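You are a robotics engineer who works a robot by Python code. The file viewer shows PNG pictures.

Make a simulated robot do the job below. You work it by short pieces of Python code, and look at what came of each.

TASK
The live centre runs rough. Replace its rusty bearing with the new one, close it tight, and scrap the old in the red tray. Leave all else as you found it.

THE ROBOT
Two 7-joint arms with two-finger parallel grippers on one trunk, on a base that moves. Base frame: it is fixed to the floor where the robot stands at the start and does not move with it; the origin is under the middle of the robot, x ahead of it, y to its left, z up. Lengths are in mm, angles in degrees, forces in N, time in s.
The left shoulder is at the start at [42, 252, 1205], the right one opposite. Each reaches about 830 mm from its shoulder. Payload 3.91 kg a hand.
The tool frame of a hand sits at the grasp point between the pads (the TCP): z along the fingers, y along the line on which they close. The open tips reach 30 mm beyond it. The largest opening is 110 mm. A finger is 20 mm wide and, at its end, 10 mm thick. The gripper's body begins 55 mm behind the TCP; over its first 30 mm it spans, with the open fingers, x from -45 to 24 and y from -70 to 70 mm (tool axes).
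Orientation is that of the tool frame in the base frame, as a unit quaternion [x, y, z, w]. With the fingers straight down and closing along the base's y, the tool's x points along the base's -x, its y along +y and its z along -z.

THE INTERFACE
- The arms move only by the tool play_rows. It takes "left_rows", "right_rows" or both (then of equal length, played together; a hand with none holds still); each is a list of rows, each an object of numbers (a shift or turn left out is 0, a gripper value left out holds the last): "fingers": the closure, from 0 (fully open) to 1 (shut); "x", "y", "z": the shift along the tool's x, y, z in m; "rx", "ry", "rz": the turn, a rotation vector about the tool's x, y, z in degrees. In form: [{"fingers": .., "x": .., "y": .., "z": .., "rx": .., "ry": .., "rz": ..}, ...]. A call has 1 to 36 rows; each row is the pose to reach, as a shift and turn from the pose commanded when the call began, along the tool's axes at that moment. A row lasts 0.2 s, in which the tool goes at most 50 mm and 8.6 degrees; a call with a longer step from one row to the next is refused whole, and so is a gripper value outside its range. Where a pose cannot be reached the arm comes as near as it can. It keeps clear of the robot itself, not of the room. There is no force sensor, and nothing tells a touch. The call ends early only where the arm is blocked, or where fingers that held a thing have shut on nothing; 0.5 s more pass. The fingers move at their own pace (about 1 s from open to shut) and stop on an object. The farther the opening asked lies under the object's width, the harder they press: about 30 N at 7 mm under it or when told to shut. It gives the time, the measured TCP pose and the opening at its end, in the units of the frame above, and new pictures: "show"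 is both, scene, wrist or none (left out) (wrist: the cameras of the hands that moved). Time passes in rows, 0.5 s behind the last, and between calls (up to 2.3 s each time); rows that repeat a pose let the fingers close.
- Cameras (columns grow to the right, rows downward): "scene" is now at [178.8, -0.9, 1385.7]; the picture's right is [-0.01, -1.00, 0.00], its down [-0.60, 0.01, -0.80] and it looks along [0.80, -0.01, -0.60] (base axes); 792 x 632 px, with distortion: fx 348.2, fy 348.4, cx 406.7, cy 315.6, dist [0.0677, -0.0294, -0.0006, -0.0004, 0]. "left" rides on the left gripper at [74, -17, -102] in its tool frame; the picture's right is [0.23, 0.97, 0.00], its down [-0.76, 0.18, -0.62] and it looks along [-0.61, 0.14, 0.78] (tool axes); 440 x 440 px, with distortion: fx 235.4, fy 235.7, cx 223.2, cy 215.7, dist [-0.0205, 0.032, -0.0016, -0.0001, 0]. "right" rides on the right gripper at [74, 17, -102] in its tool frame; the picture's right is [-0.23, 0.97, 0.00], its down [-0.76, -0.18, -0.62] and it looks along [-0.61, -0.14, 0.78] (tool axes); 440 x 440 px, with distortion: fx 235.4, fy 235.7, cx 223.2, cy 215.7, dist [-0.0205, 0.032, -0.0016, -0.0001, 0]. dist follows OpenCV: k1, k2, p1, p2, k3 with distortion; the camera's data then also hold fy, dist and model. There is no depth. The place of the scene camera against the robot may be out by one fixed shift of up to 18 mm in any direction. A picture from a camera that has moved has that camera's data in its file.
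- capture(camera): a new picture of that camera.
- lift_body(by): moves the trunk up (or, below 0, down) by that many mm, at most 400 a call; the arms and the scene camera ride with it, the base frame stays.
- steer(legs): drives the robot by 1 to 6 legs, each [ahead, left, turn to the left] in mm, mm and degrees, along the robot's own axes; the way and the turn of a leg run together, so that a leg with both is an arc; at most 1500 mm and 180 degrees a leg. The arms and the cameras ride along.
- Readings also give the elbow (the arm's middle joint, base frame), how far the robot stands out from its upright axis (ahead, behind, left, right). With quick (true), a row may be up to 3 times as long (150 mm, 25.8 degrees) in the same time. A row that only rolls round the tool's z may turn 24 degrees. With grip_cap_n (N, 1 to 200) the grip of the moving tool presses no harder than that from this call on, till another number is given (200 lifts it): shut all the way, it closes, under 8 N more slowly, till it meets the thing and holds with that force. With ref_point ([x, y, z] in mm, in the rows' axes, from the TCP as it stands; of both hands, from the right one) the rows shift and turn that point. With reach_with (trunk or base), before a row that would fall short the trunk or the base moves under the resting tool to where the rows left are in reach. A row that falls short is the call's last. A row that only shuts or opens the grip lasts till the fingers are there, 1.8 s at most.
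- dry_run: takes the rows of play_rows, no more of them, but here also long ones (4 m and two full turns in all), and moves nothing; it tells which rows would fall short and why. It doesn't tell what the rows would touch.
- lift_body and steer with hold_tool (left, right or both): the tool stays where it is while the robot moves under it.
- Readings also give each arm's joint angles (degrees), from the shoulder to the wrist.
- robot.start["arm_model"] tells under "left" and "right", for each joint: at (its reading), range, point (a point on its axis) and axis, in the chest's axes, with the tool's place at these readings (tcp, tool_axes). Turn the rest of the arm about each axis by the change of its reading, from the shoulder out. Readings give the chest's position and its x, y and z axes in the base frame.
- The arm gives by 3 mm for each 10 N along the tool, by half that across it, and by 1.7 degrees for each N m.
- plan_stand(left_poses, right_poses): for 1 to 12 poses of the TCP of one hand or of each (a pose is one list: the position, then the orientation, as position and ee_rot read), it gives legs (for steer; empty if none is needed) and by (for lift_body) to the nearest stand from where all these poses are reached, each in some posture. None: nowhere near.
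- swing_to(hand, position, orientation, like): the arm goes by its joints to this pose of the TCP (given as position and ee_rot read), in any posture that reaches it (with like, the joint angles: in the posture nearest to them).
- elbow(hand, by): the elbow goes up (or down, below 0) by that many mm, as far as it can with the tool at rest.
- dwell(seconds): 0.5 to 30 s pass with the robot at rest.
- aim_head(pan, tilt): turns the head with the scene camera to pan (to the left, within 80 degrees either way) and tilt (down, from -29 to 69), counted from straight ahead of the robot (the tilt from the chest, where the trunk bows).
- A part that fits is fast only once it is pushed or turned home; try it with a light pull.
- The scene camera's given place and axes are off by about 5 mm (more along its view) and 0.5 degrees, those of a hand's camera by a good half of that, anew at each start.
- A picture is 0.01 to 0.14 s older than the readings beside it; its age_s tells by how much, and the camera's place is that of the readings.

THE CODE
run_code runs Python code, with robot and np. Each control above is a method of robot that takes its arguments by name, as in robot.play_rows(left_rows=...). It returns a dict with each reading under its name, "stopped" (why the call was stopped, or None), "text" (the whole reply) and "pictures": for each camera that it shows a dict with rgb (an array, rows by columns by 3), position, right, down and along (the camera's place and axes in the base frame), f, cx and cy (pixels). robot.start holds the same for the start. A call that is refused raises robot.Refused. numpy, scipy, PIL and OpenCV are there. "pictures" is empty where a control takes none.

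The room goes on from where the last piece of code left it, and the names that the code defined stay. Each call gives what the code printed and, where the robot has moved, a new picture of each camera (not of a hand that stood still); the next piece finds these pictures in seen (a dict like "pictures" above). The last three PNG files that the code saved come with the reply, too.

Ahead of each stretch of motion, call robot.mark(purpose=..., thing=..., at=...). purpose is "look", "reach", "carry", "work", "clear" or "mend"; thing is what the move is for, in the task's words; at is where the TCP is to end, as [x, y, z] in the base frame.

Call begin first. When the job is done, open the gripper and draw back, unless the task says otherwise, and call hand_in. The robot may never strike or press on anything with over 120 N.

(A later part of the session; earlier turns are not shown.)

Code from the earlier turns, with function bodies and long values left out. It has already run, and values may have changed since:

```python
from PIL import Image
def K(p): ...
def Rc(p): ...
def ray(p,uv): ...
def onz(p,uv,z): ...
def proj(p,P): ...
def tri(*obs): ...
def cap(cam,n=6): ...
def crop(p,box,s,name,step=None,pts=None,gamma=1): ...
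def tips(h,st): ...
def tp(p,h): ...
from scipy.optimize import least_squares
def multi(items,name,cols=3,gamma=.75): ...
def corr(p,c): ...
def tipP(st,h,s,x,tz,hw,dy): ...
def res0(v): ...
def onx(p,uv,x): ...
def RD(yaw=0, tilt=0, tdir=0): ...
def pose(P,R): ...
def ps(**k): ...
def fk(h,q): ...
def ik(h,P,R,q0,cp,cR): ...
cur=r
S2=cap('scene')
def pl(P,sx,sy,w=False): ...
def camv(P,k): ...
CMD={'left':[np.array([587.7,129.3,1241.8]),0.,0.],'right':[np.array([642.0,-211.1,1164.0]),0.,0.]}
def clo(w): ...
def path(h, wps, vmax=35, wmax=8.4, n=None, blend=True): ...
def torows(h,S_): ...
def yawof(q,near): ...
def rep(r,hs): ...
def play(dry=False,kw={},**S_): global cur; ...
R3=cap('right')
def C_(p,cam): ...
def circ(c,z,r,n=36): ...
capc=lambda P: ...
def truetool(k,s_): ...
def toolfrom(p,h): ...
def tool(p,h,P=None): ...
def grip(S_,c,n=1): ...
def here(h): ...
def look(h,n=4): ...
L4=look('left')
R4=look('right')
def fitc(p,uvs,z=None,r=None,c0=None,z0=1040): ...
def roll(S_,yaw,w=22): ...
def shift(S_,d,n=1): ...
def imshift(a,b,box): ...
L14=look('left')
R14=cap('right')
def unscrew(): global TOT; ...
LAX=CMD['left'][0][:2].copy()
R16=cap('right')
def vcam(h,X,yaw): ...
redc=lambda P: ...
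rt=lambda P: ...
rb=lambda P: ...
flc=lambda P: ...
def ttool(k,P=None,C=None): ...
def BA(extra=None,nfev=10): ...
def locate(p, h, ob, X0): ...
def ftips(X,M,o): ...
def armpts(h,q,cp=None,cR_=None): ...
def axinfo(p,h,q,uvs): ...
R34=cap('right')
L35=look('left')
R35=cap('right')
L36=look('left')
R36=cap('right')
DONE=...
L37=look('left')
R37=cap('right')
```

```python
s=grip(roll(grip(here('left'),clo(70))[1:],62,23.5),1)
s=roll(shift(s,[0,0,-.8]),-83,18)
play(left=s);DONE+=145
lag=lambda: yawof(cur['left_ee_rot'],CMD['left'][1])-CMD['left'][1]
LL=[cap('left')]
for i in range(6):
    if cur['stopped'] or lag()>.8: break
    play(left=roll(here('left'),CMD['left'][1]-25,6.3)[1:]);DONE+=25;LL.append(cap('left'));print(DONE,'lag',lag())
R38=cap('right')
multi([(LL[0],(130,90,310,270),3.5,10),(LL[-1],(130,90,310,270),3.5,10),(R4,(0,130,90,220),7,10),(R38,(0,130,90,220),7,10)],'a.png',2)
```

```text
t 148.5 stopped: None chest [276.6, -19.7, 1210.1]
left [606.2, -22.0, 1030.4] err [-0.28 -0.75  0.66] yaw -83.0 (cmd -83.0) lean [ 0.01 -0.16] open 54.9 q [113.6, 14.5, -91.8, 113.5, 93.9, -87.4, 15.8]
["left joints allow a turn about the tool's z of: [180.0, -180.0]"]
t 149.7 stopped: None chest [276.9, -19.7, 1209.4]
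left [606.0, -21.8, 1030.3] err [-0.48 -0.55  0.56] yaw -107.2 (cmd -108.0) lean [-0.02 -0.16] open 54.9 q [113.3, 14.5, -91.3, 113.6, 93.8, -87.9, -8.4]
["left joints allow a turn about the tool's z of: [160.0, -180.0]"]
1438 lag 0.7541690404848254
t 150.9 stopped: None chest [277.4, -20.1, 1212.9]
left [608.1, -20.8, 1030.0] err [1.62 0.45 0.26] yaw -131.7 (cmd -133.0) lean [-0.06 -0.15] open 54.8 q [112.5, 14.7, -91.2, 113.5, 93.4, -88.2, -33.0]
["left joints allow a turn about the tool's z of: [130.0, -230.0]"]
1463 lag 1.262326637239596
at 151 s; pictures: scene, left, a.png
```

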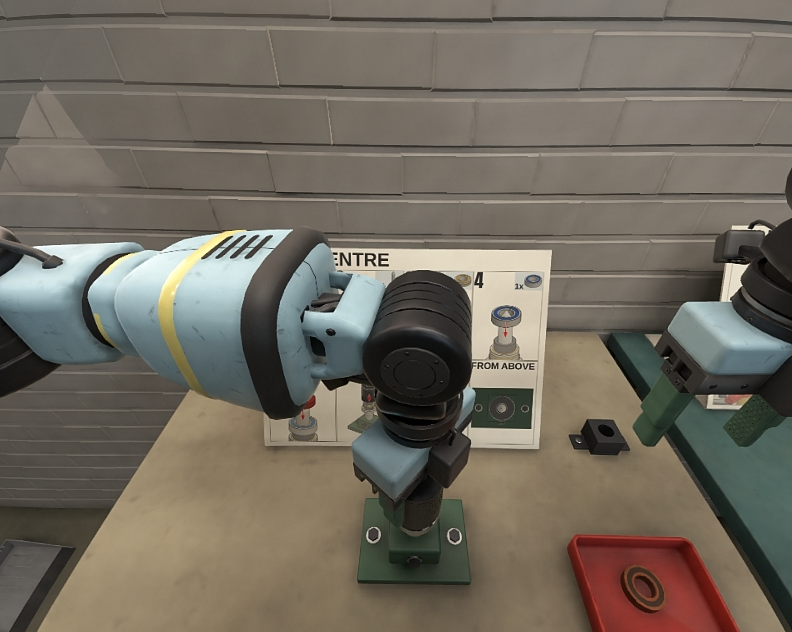

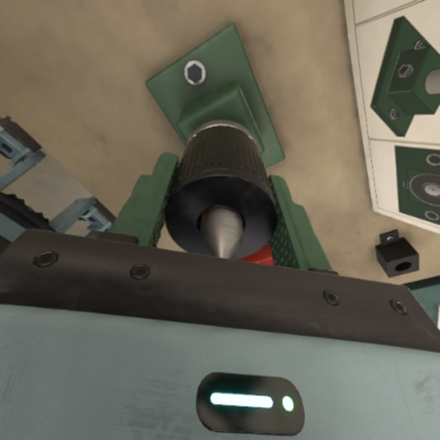

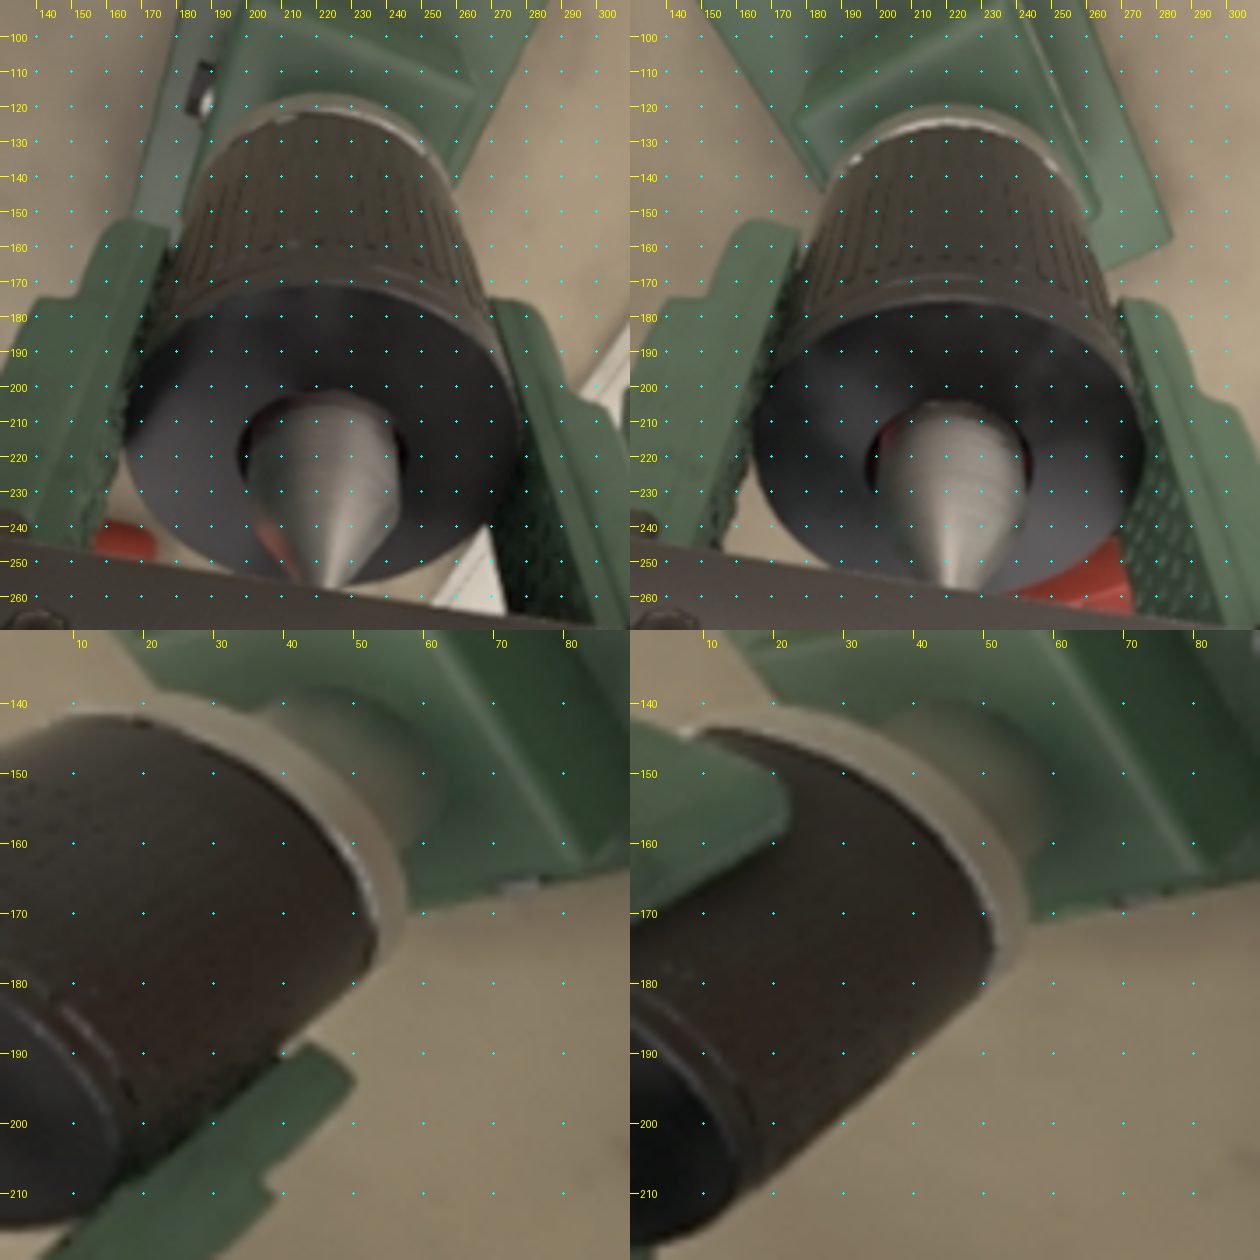

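```python
from scipy.ndimage import map_coordinates,gaussian_filter1d
def unwrap(p,pts):
    q=C_(p,'left');c,e=fitc(q,pts,r=27.45);X,M=tool(p,'left')
    a0=np.arctan2(M[1,0],M[0,0]);an=a0+np.radians(np.arange(-50,80,.125));zs=c[2]-np.arange(0,40,.25)
    A,Z=np.meshgrid(an,zs);uv=proj(q,np.c_[c[0]+27.45*np.cos(A.ravel()),c[1]+27.45*np.sin(A.ravel()),Z.ravel()])
    g=map_coordinates(p['rgb'].mean(2),[uv[:,1],uv[:,0]],order=3).reshape(A.shape);g-=gaussian_filter1d(g,40,axis=1)
    print(M.T@(c-X),e);return g
p0=[(165,214),(278,214),(222,170),(222,256.5)];p2=[(164.7,218),(277,218),(221,174.5),(183,250.5)]
print(imshift(LL[0],LL[1],(185,160,260,215)),imshift(LL[0],LL[2],(185,160,260,215)))
G=[unwrap(LL[0],p0),unwrap(LL[1],p0),unwrap(LL[2],p2)]
Image.fromarray(np.clip(128+np.vstack(G)*14,0,255).astype(np.uint8)).save('a.png')
for g in G:
    pr=g[40:140].mean(0)*np.hanning(g.shape[1]);th=np.radians(np.arange(-50,80,.125));ns=np.arange(24,100);F=np.array([(pr*np.exp(-1j*n*th)).sum() for n in ns]);i=np.abs(F).argmax();print(ns[i],np.degrees(np.angle(F[i])))
multi([(l,(155,110,290,265),4.5,10) for l in LL],'b.png',3,gamma=.55)
```

```text
[-1.09  0.11] [-2.3   3.69]
[ -0.26   0.12 -10.23] 0.23
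[ -0.24   0.12 -10.26] 0.22
[ -1.61   0.04 -12.49] 0.27
47 76.14913797329666
47 58.12831308656926
48 43.17775292632688
at 151 s; pictures: a.png, b.png
```

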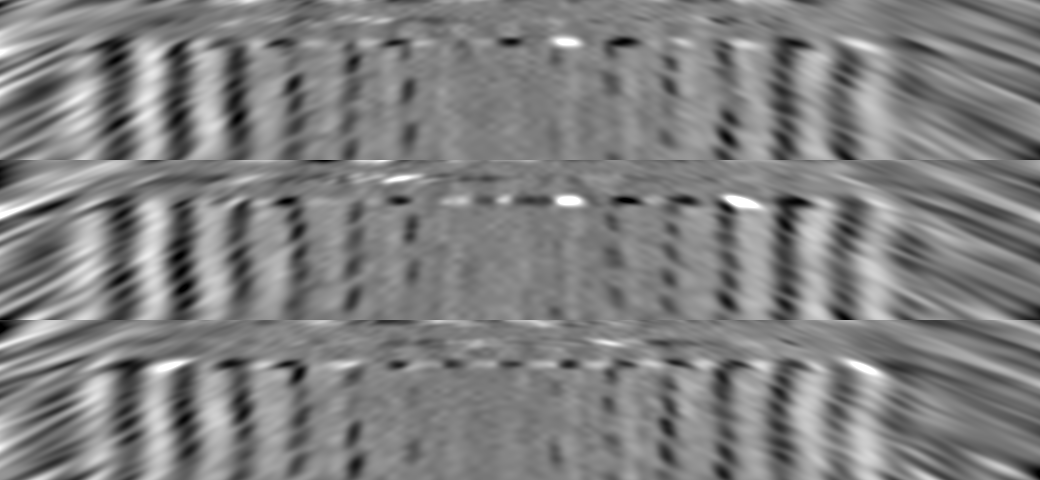

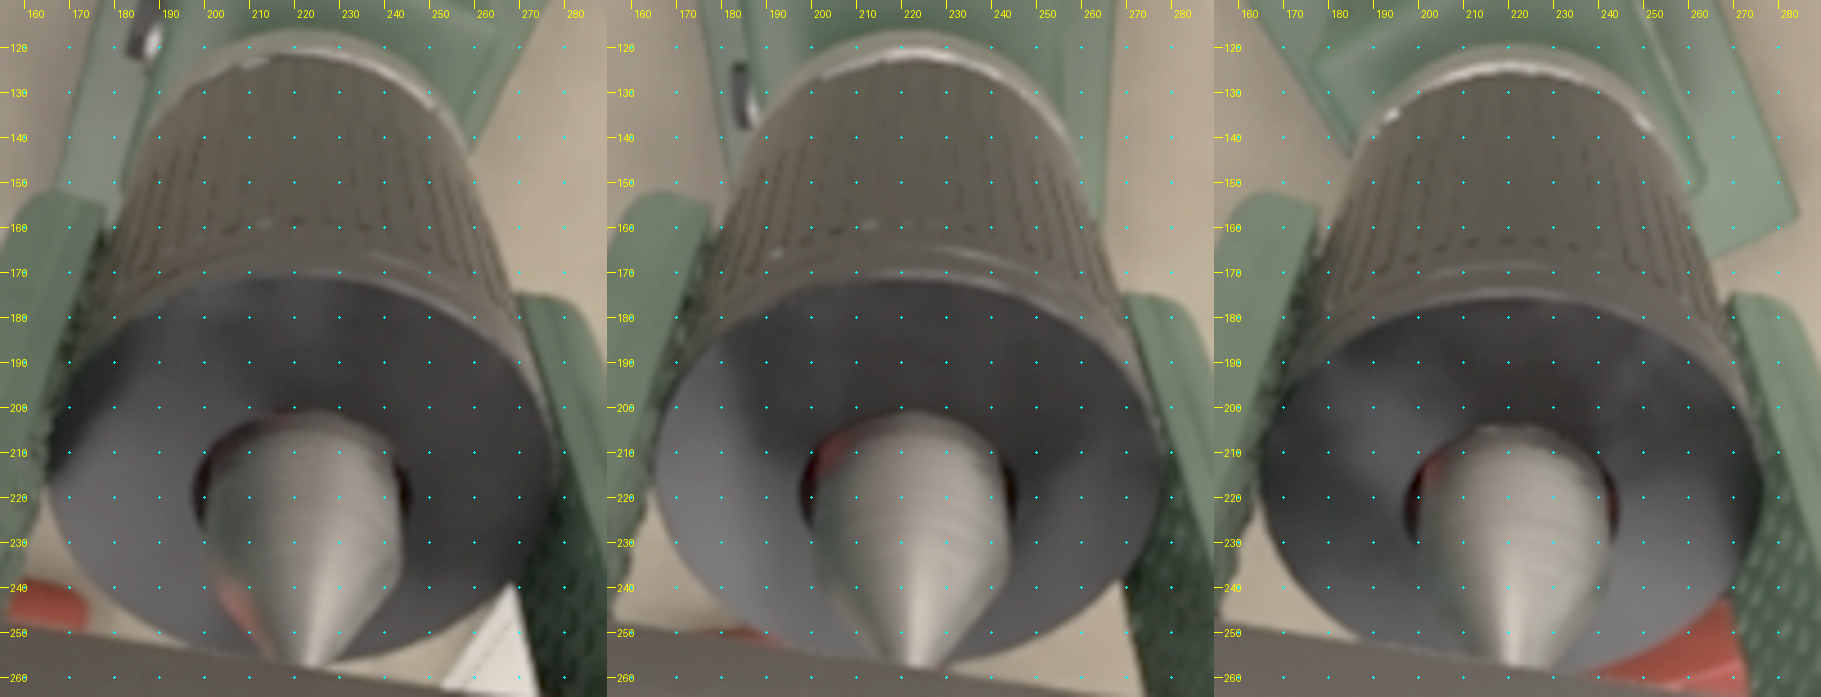

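```python
play(left=roll(here('left'),CMD['left'][1]-11.25,4)[1:]);print('lag',lag())
L39=cap('left');sh=imshift(LL[2],L39,(185,160,260,215));print(sh)
G=[unwrap(LL[2],p2),unwrap(L39,[tuple(np.array(p)+sh) for p in p2])]
Image.fromarray(np.clip(128+np.vstack(G)*14,0,255).astype(np.uint8)).save('a.png')
for g in G:
    pr=g[40:140].mean(0)*np.hanning(g.shape[1]);print(np.degrees(np.angle((pr*np.exp(-1j*48*th)).sum())))
multi([(l,(155,110,290,265),4.5,10) for l in (LL[2],L39)],'b.png',3,gamma=.55)
```

```text
t 152.0 stopped: None chest [277.0, -20.0, 1212.9]
left [607.9, -21.3, 1029.9] err [ 1.42 -0.05  0.16] yaw -143.2 (cmd -144.2) lean [-0.22 -0.07] open 53.7 q [112.1, 14.6, -90.8, 113.3, 93.2, -88.6, -44.5]
["left joints allow a turn about the tool's z of: [120.0, -220.0]"]
lag 1.0835315591387484
[ 0.34 -0.75]
[ -1.61   0.04 -12.49] 0.27
[ -1.4    0.17 -12.14] 0.22
43.17775292632688
176.90520445873406
at 152 s; pictures: scene, left, a.png, b.png
```

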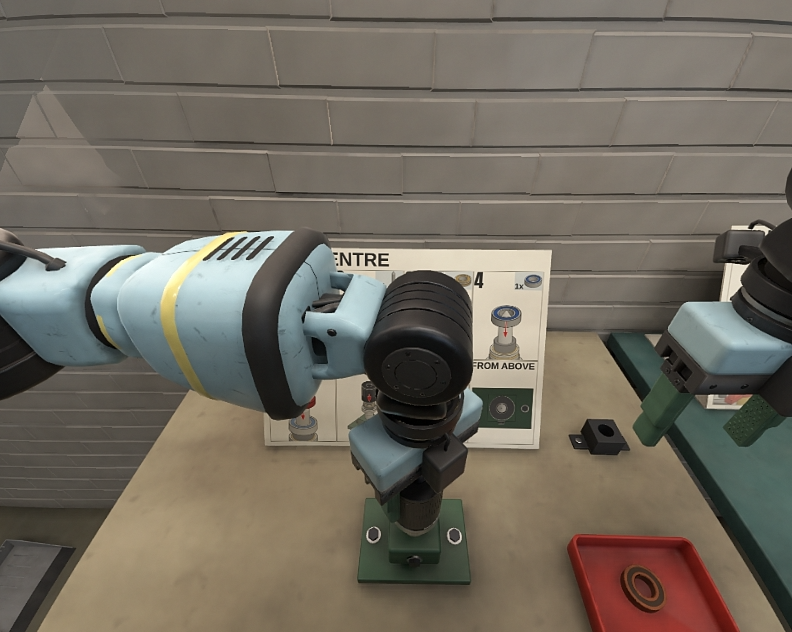

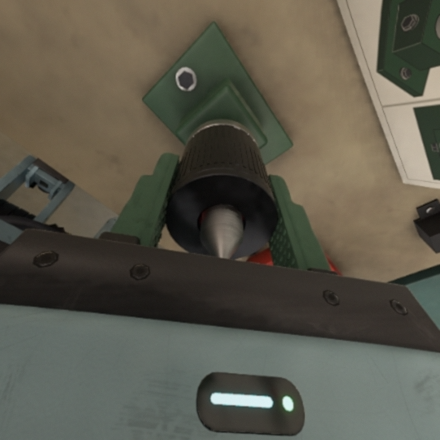

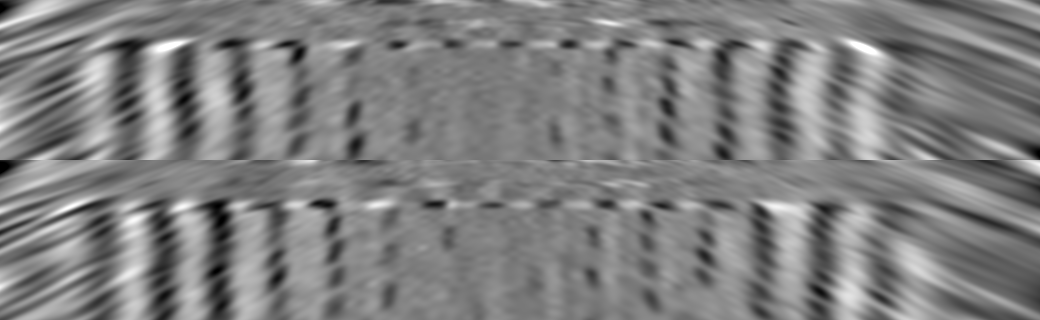

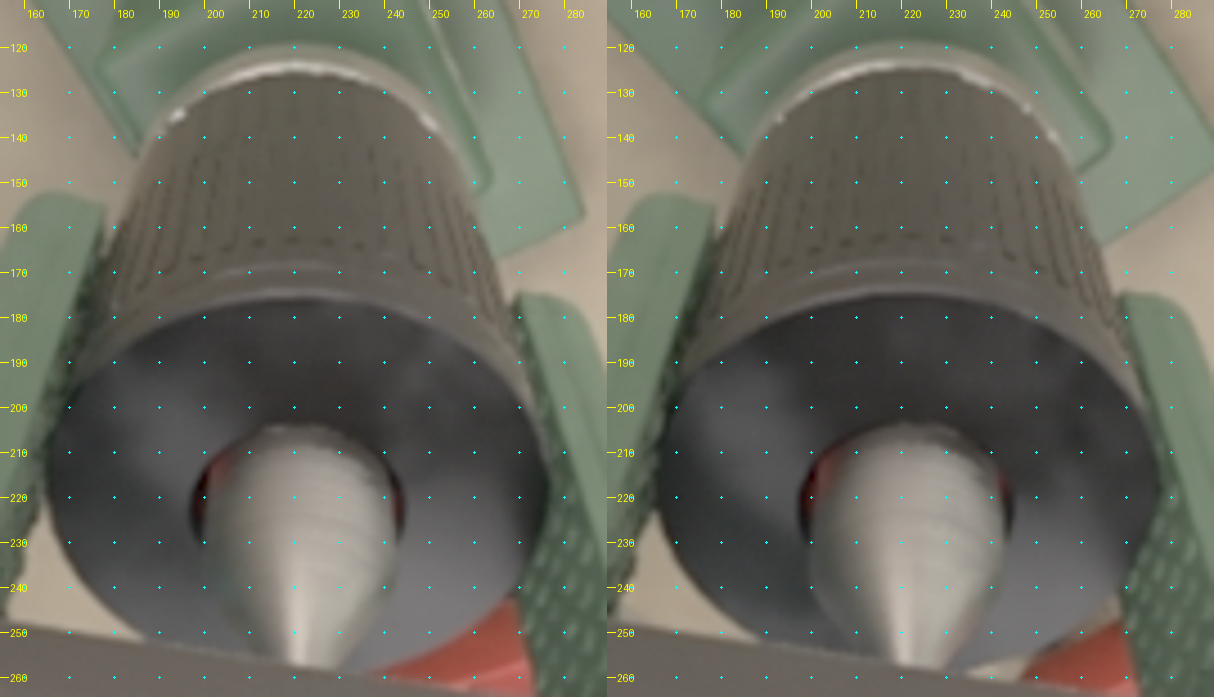

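```python
robot.mark(purpose='clear',thing='cap of the live centre',at=[580,150,1160])
s0=grip(here('left'),clo(80))[1:]
s=path('left',[([*LAX,1105],None,None,25),([603,10,1130],None,None,30),([580,150,1160],None,None,35)]);s[:,4]=np.linspace(clo(80),0,len(s))
play(left=np.vstack([s0,s]))
S40=cap('scene');R40=cap('right')
print('cap vs start (scene)',imshift(S2,S40,(385,452,448,497))-imshift(S2,S40,(350,545,480,592)))
print('cap vs start (right)',imshift(R3,R40,(3,184,28,220))-imshift(R3,R40,(25,135,62,180)))
for n,b in dict(plate=(350,545,480,592),chart=(300,245,540,440),block=(565,412,635,460),tray=(562,528,705,560)).items(): print(n,imshift(S2,S40,b))
multi([(S2,(370,440,462,550),7,10),(S40,(370,440,462,550),7,10),(R3,(0,130,90,220),7,10),(R40,(0,130,90,220),7,10)],'a.png',2)
```

```text
t 155.1 stopped: None chest [277.7, -19.6, 1211.3]
left [580.2, 151.0, 1160.7] err [0.2 1.  0.7] yaw -144.1 (cmd -144.2) lean [ 0.04 -0.11] open 110.1 q [123.1, 45.0, -75.7, 129.2, 113.7, -101.8, -56.3]
["left joints allow a turn about the tool's z of: [120.0, -240.0]"]
cap vs start (scene) [-0.   -0.11]
cap vs start (right) [-0.72  0.63]
plate [ 0.17 -0.06]
chart [0.11 0.09]
block [0.03 0.04]
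tray [0.17 0.18]
at 155 s; pictures: scene, left, a.png
```

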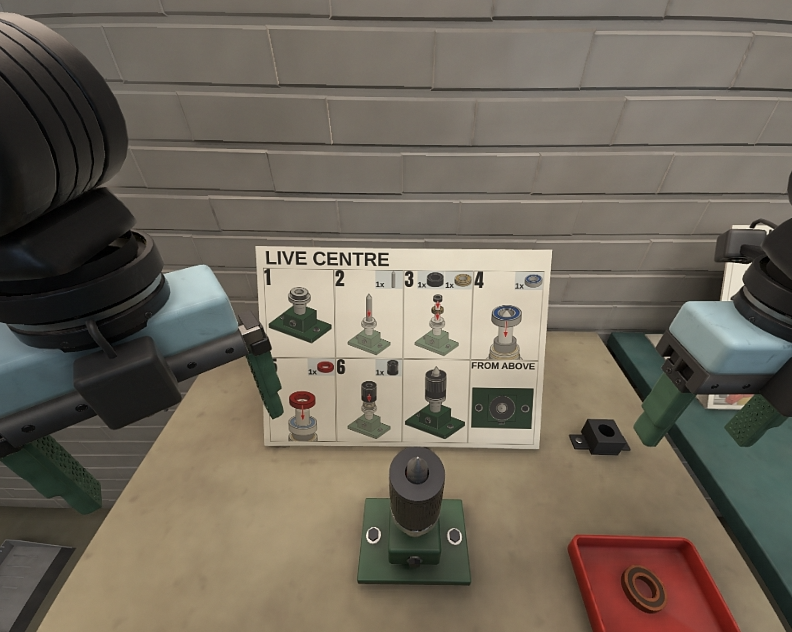

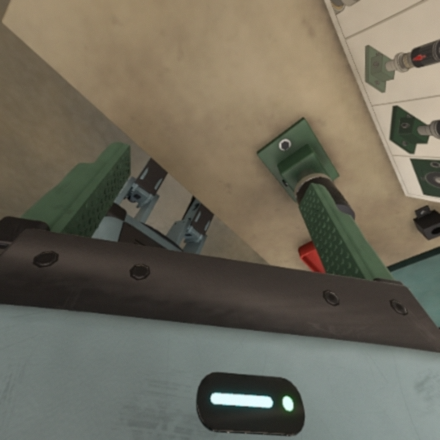

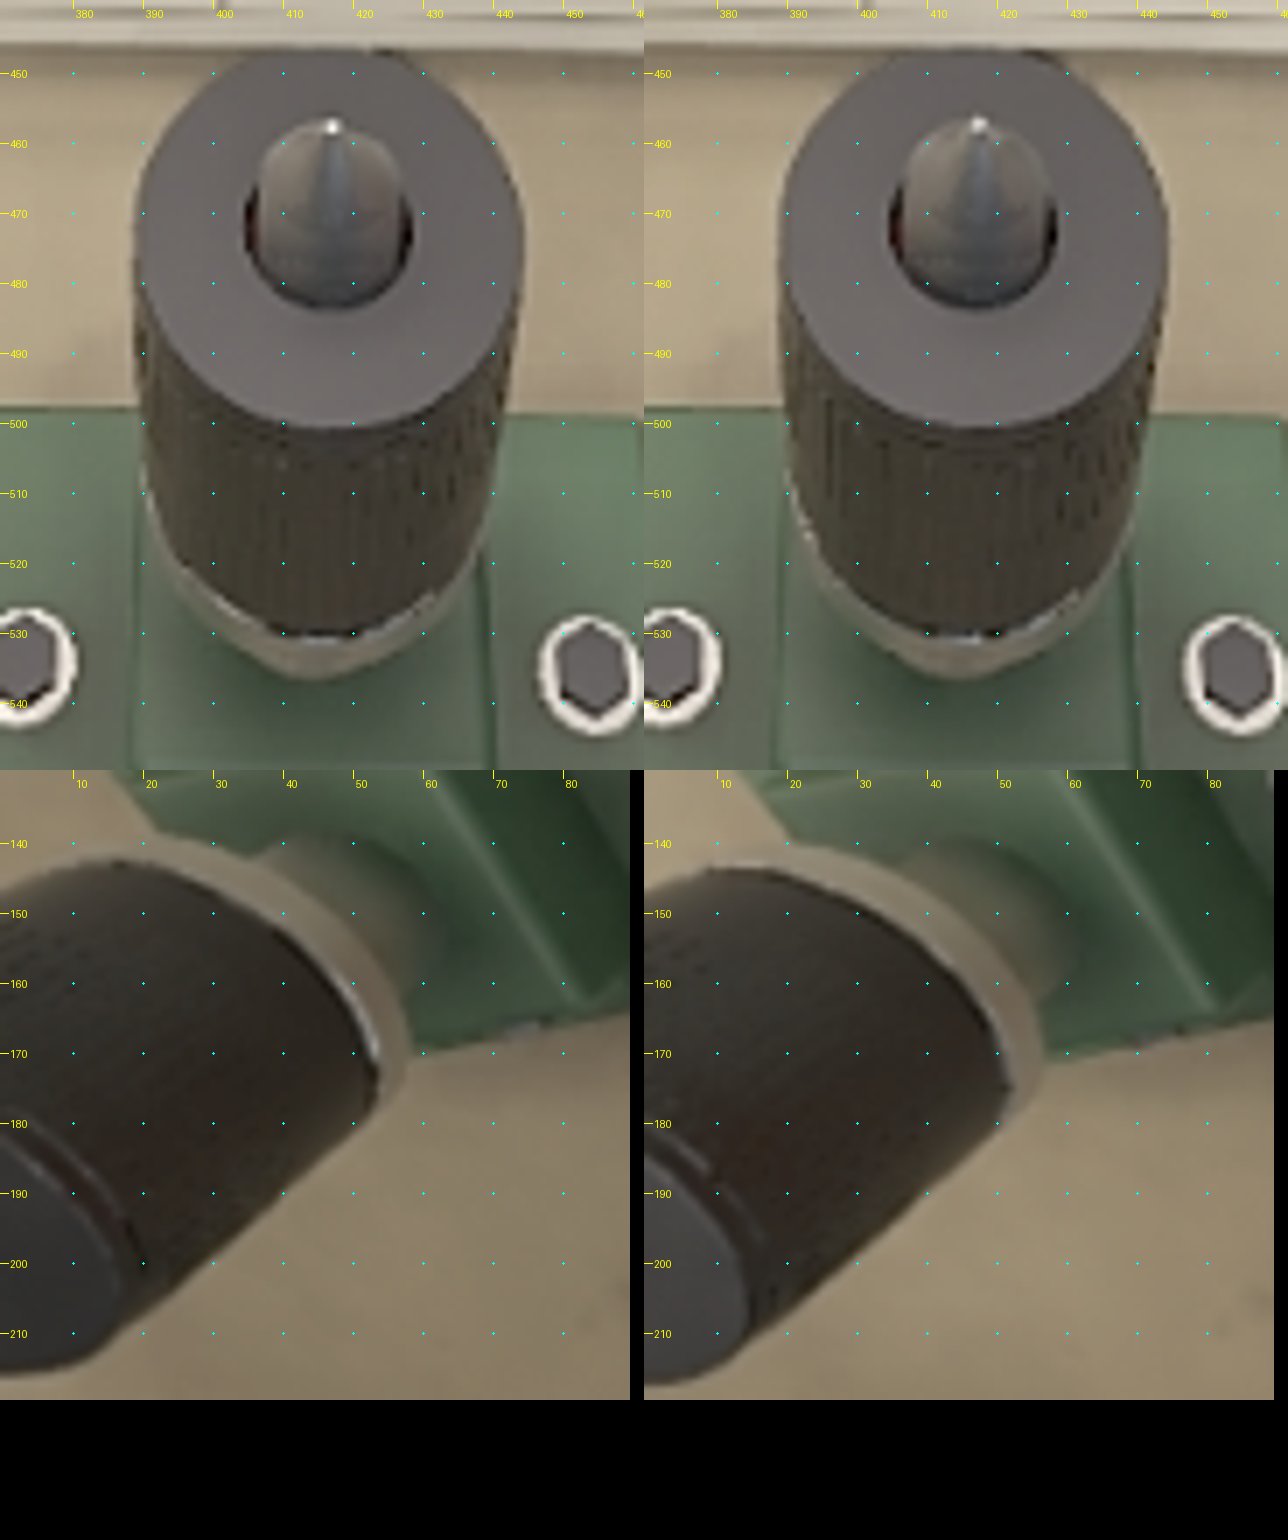

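```python
def resid(A,B,cam,feats,tests):
    a=C_(A,cam);P=[];D=[]
    for b,z in feats+tests:
        c=((b[0]+b[2])/2,(b[1]+b[3])/2);P.append(onz(a,c,z));D.append(imshift(A,B,b))
    P=np.array(P);D=np.array(D);n=len(feats)
    f=lambda v:(proj(corr(a,v),P)-proj(a,P)-D)
    v=least_squares(lambda v:np.r_[np.nan_to_num(f(v)[:n]).ravel()/.08,v/[3,3,3,.3,.3,.3]],np.zeros(6),loss='soft_l1').x
    print(cam,'fit',-f(v)[:n].T)
    for p,r in zip(P[n:],-f(v)[n:]):
        g=(proj(a,p+[0,0,1])-proj(a,p))[0];print('test',r,'dz %.2f'%(r@g/(g@g)))
resid(R3,R40,'right',[((78,88,104,110),888),((0,106,24,128),890),((106,142,130,166),888),((87,122,107,142),893),((46,112,72,134),930),((182,102,208,126),909),((275,82,300,106),909),((198,166,224,190),909),((345,175,372,198),880),((2,0,40,18),920)],[((0,182,26,220),1041),((0,200,26,222),1041)])
resid(S2,S40,'scene',[((360,522,386,548),893),((441,523,467,549),893),((350,570,372,590),888),((456,570,478,592),888),((356,490,376,508),890),((452,490,472,508),890),((384,542,444,570),920),((565,412,635,460),900),((285,250,390,268),1130),((530,243,558,290),1120),((415,365,450,400),980)],[((385,450,448,492),1041),((395,490,438,504),1041),((412,453,422,463),1067)])
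```

```text
right fit [[ 0.08  0.07 -0.04  0.02 -0.09  0.33 -0.06 -0.43  0.01  0.  ]
 [ 0.05 -0.08 -0.04  0.12  0.21  0.   -0.01  0.13 -0.08 -0.15]]
test [-0.25  0.51] dz 0.55
test [-0.42  0.59] dz 0.76
scene fit [[ 0.02 -0.   -0.02 -0.03  0.03 -0.02  0.03  0.02  0.01 -0.04  0.01]
 [-0.01  0.01  0.    0.05 -0.01 -0.09  0.03 -0.01 -0.01  0.02 -0.02]]
test [0.02 0.02] dz -0.03
test [0.04 0.04] dz -0.08
test [ 0.31 -0.13] dz 0.24
at 155 s; pictures: none, as the robot has not moved
```

```python
ft=[((78,88,104,110),888),((0,106,24,128),890),((106,142,130,166),888),((87,122,107,142),893),((46,112,72,134),930),((182,102,208,126),909),((275,82,300,106),909),((198,166,224,190),909),((345,175,372,198),880),((2,0,40,18),920)]
resid(R16,R34,'right',ft,[((0,186,14,212),1036),((14,150,48,186),998),((30,140,62,184),975)])
resid(R4,R40,'right',ft,[((0,200,22,222),1041),((30,140,62,184),975)])
resid(R3,R40,'right',ft,[((0,200,22,222),1041),((30,140,62,184),975)])
def edge(p,u,v0,v1,ch=1):
    a=p['rgb'][v0:v1,u-1:u+2,ch].astype(float).mean(1);g=np.abs(np.diff(a));i=g.argmax();w=g[max(i-2,0):i+3];return v0+.5+max(i-2,0)+(w*np.arange(len(w))).sum()/w.sum()
print('ring far edge',[round(edge(p,2,200,214)-edge(p,70,92,108),2) for p in (R16,R34)],'cap far edge',[round(edge(p,2,208,224)-edge(p,70,92,108),2) for p in (R3,R4,R40)])
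print('scene cap edges',[(round(edge(p,416,494,505)-edge(p,375,492,503),2),round(edge(p,412,443,451)-edge(p,375,492,503),2)) for p in (S2,S40)])
```

```text
right fit [[ 0.01  0.03 -0.06  0.08  0.06  0.3  -0.11 -0.29  0.   -0.03]
 [ 0.02  0.01 -0.03  0.05  0.07 -0.06  0.01  0.16 -0.01 -0.24]]
test [0.21 0.16] dz -0.08
test [ 0.18 -0.08] dz -0.27
test [-0.37  0.1 ] dz 0.57
right fit [[ 0.03  0.02 -0.13  0.08 -0.12  0.32 -0.03 -0.37  0.02  0.02]
 [ 0.03 -0.08 -0.15  0.17  0.13 -0.02 -0.01  0.1  -0.06 -0.03]]
test [-3.69  1.7 ] dz 4.24
test [-0.19 -0.02] dz 0.23
right fit [[ 0.08  0.07 -0.04  0.02 -0.09  0.33 -0.06 -0.43  0.01  0.  ]
 [ 0.05 -0.08 -0.04  0.12  0.21  0.   -0.01  0.13 -0.08 -0.15]]
test [-0.53  0.63] dz 0.87
test [-0.04 -0.18] dz -0.12
ring far edge [np.float64(106.15), np.float64(105.96)] cap far edge [np.float64(115.34), np.float64(115.52), np.float64(115.65)]
scene cap edges [(np.float64(2.94), np.float64(-51.71)), (np.float64(2.91), np.float64(-51.71))]
at 155 s; pictures: none, as the robot has not moved
```

Request:
hand_in()

```text
Handed in.
```

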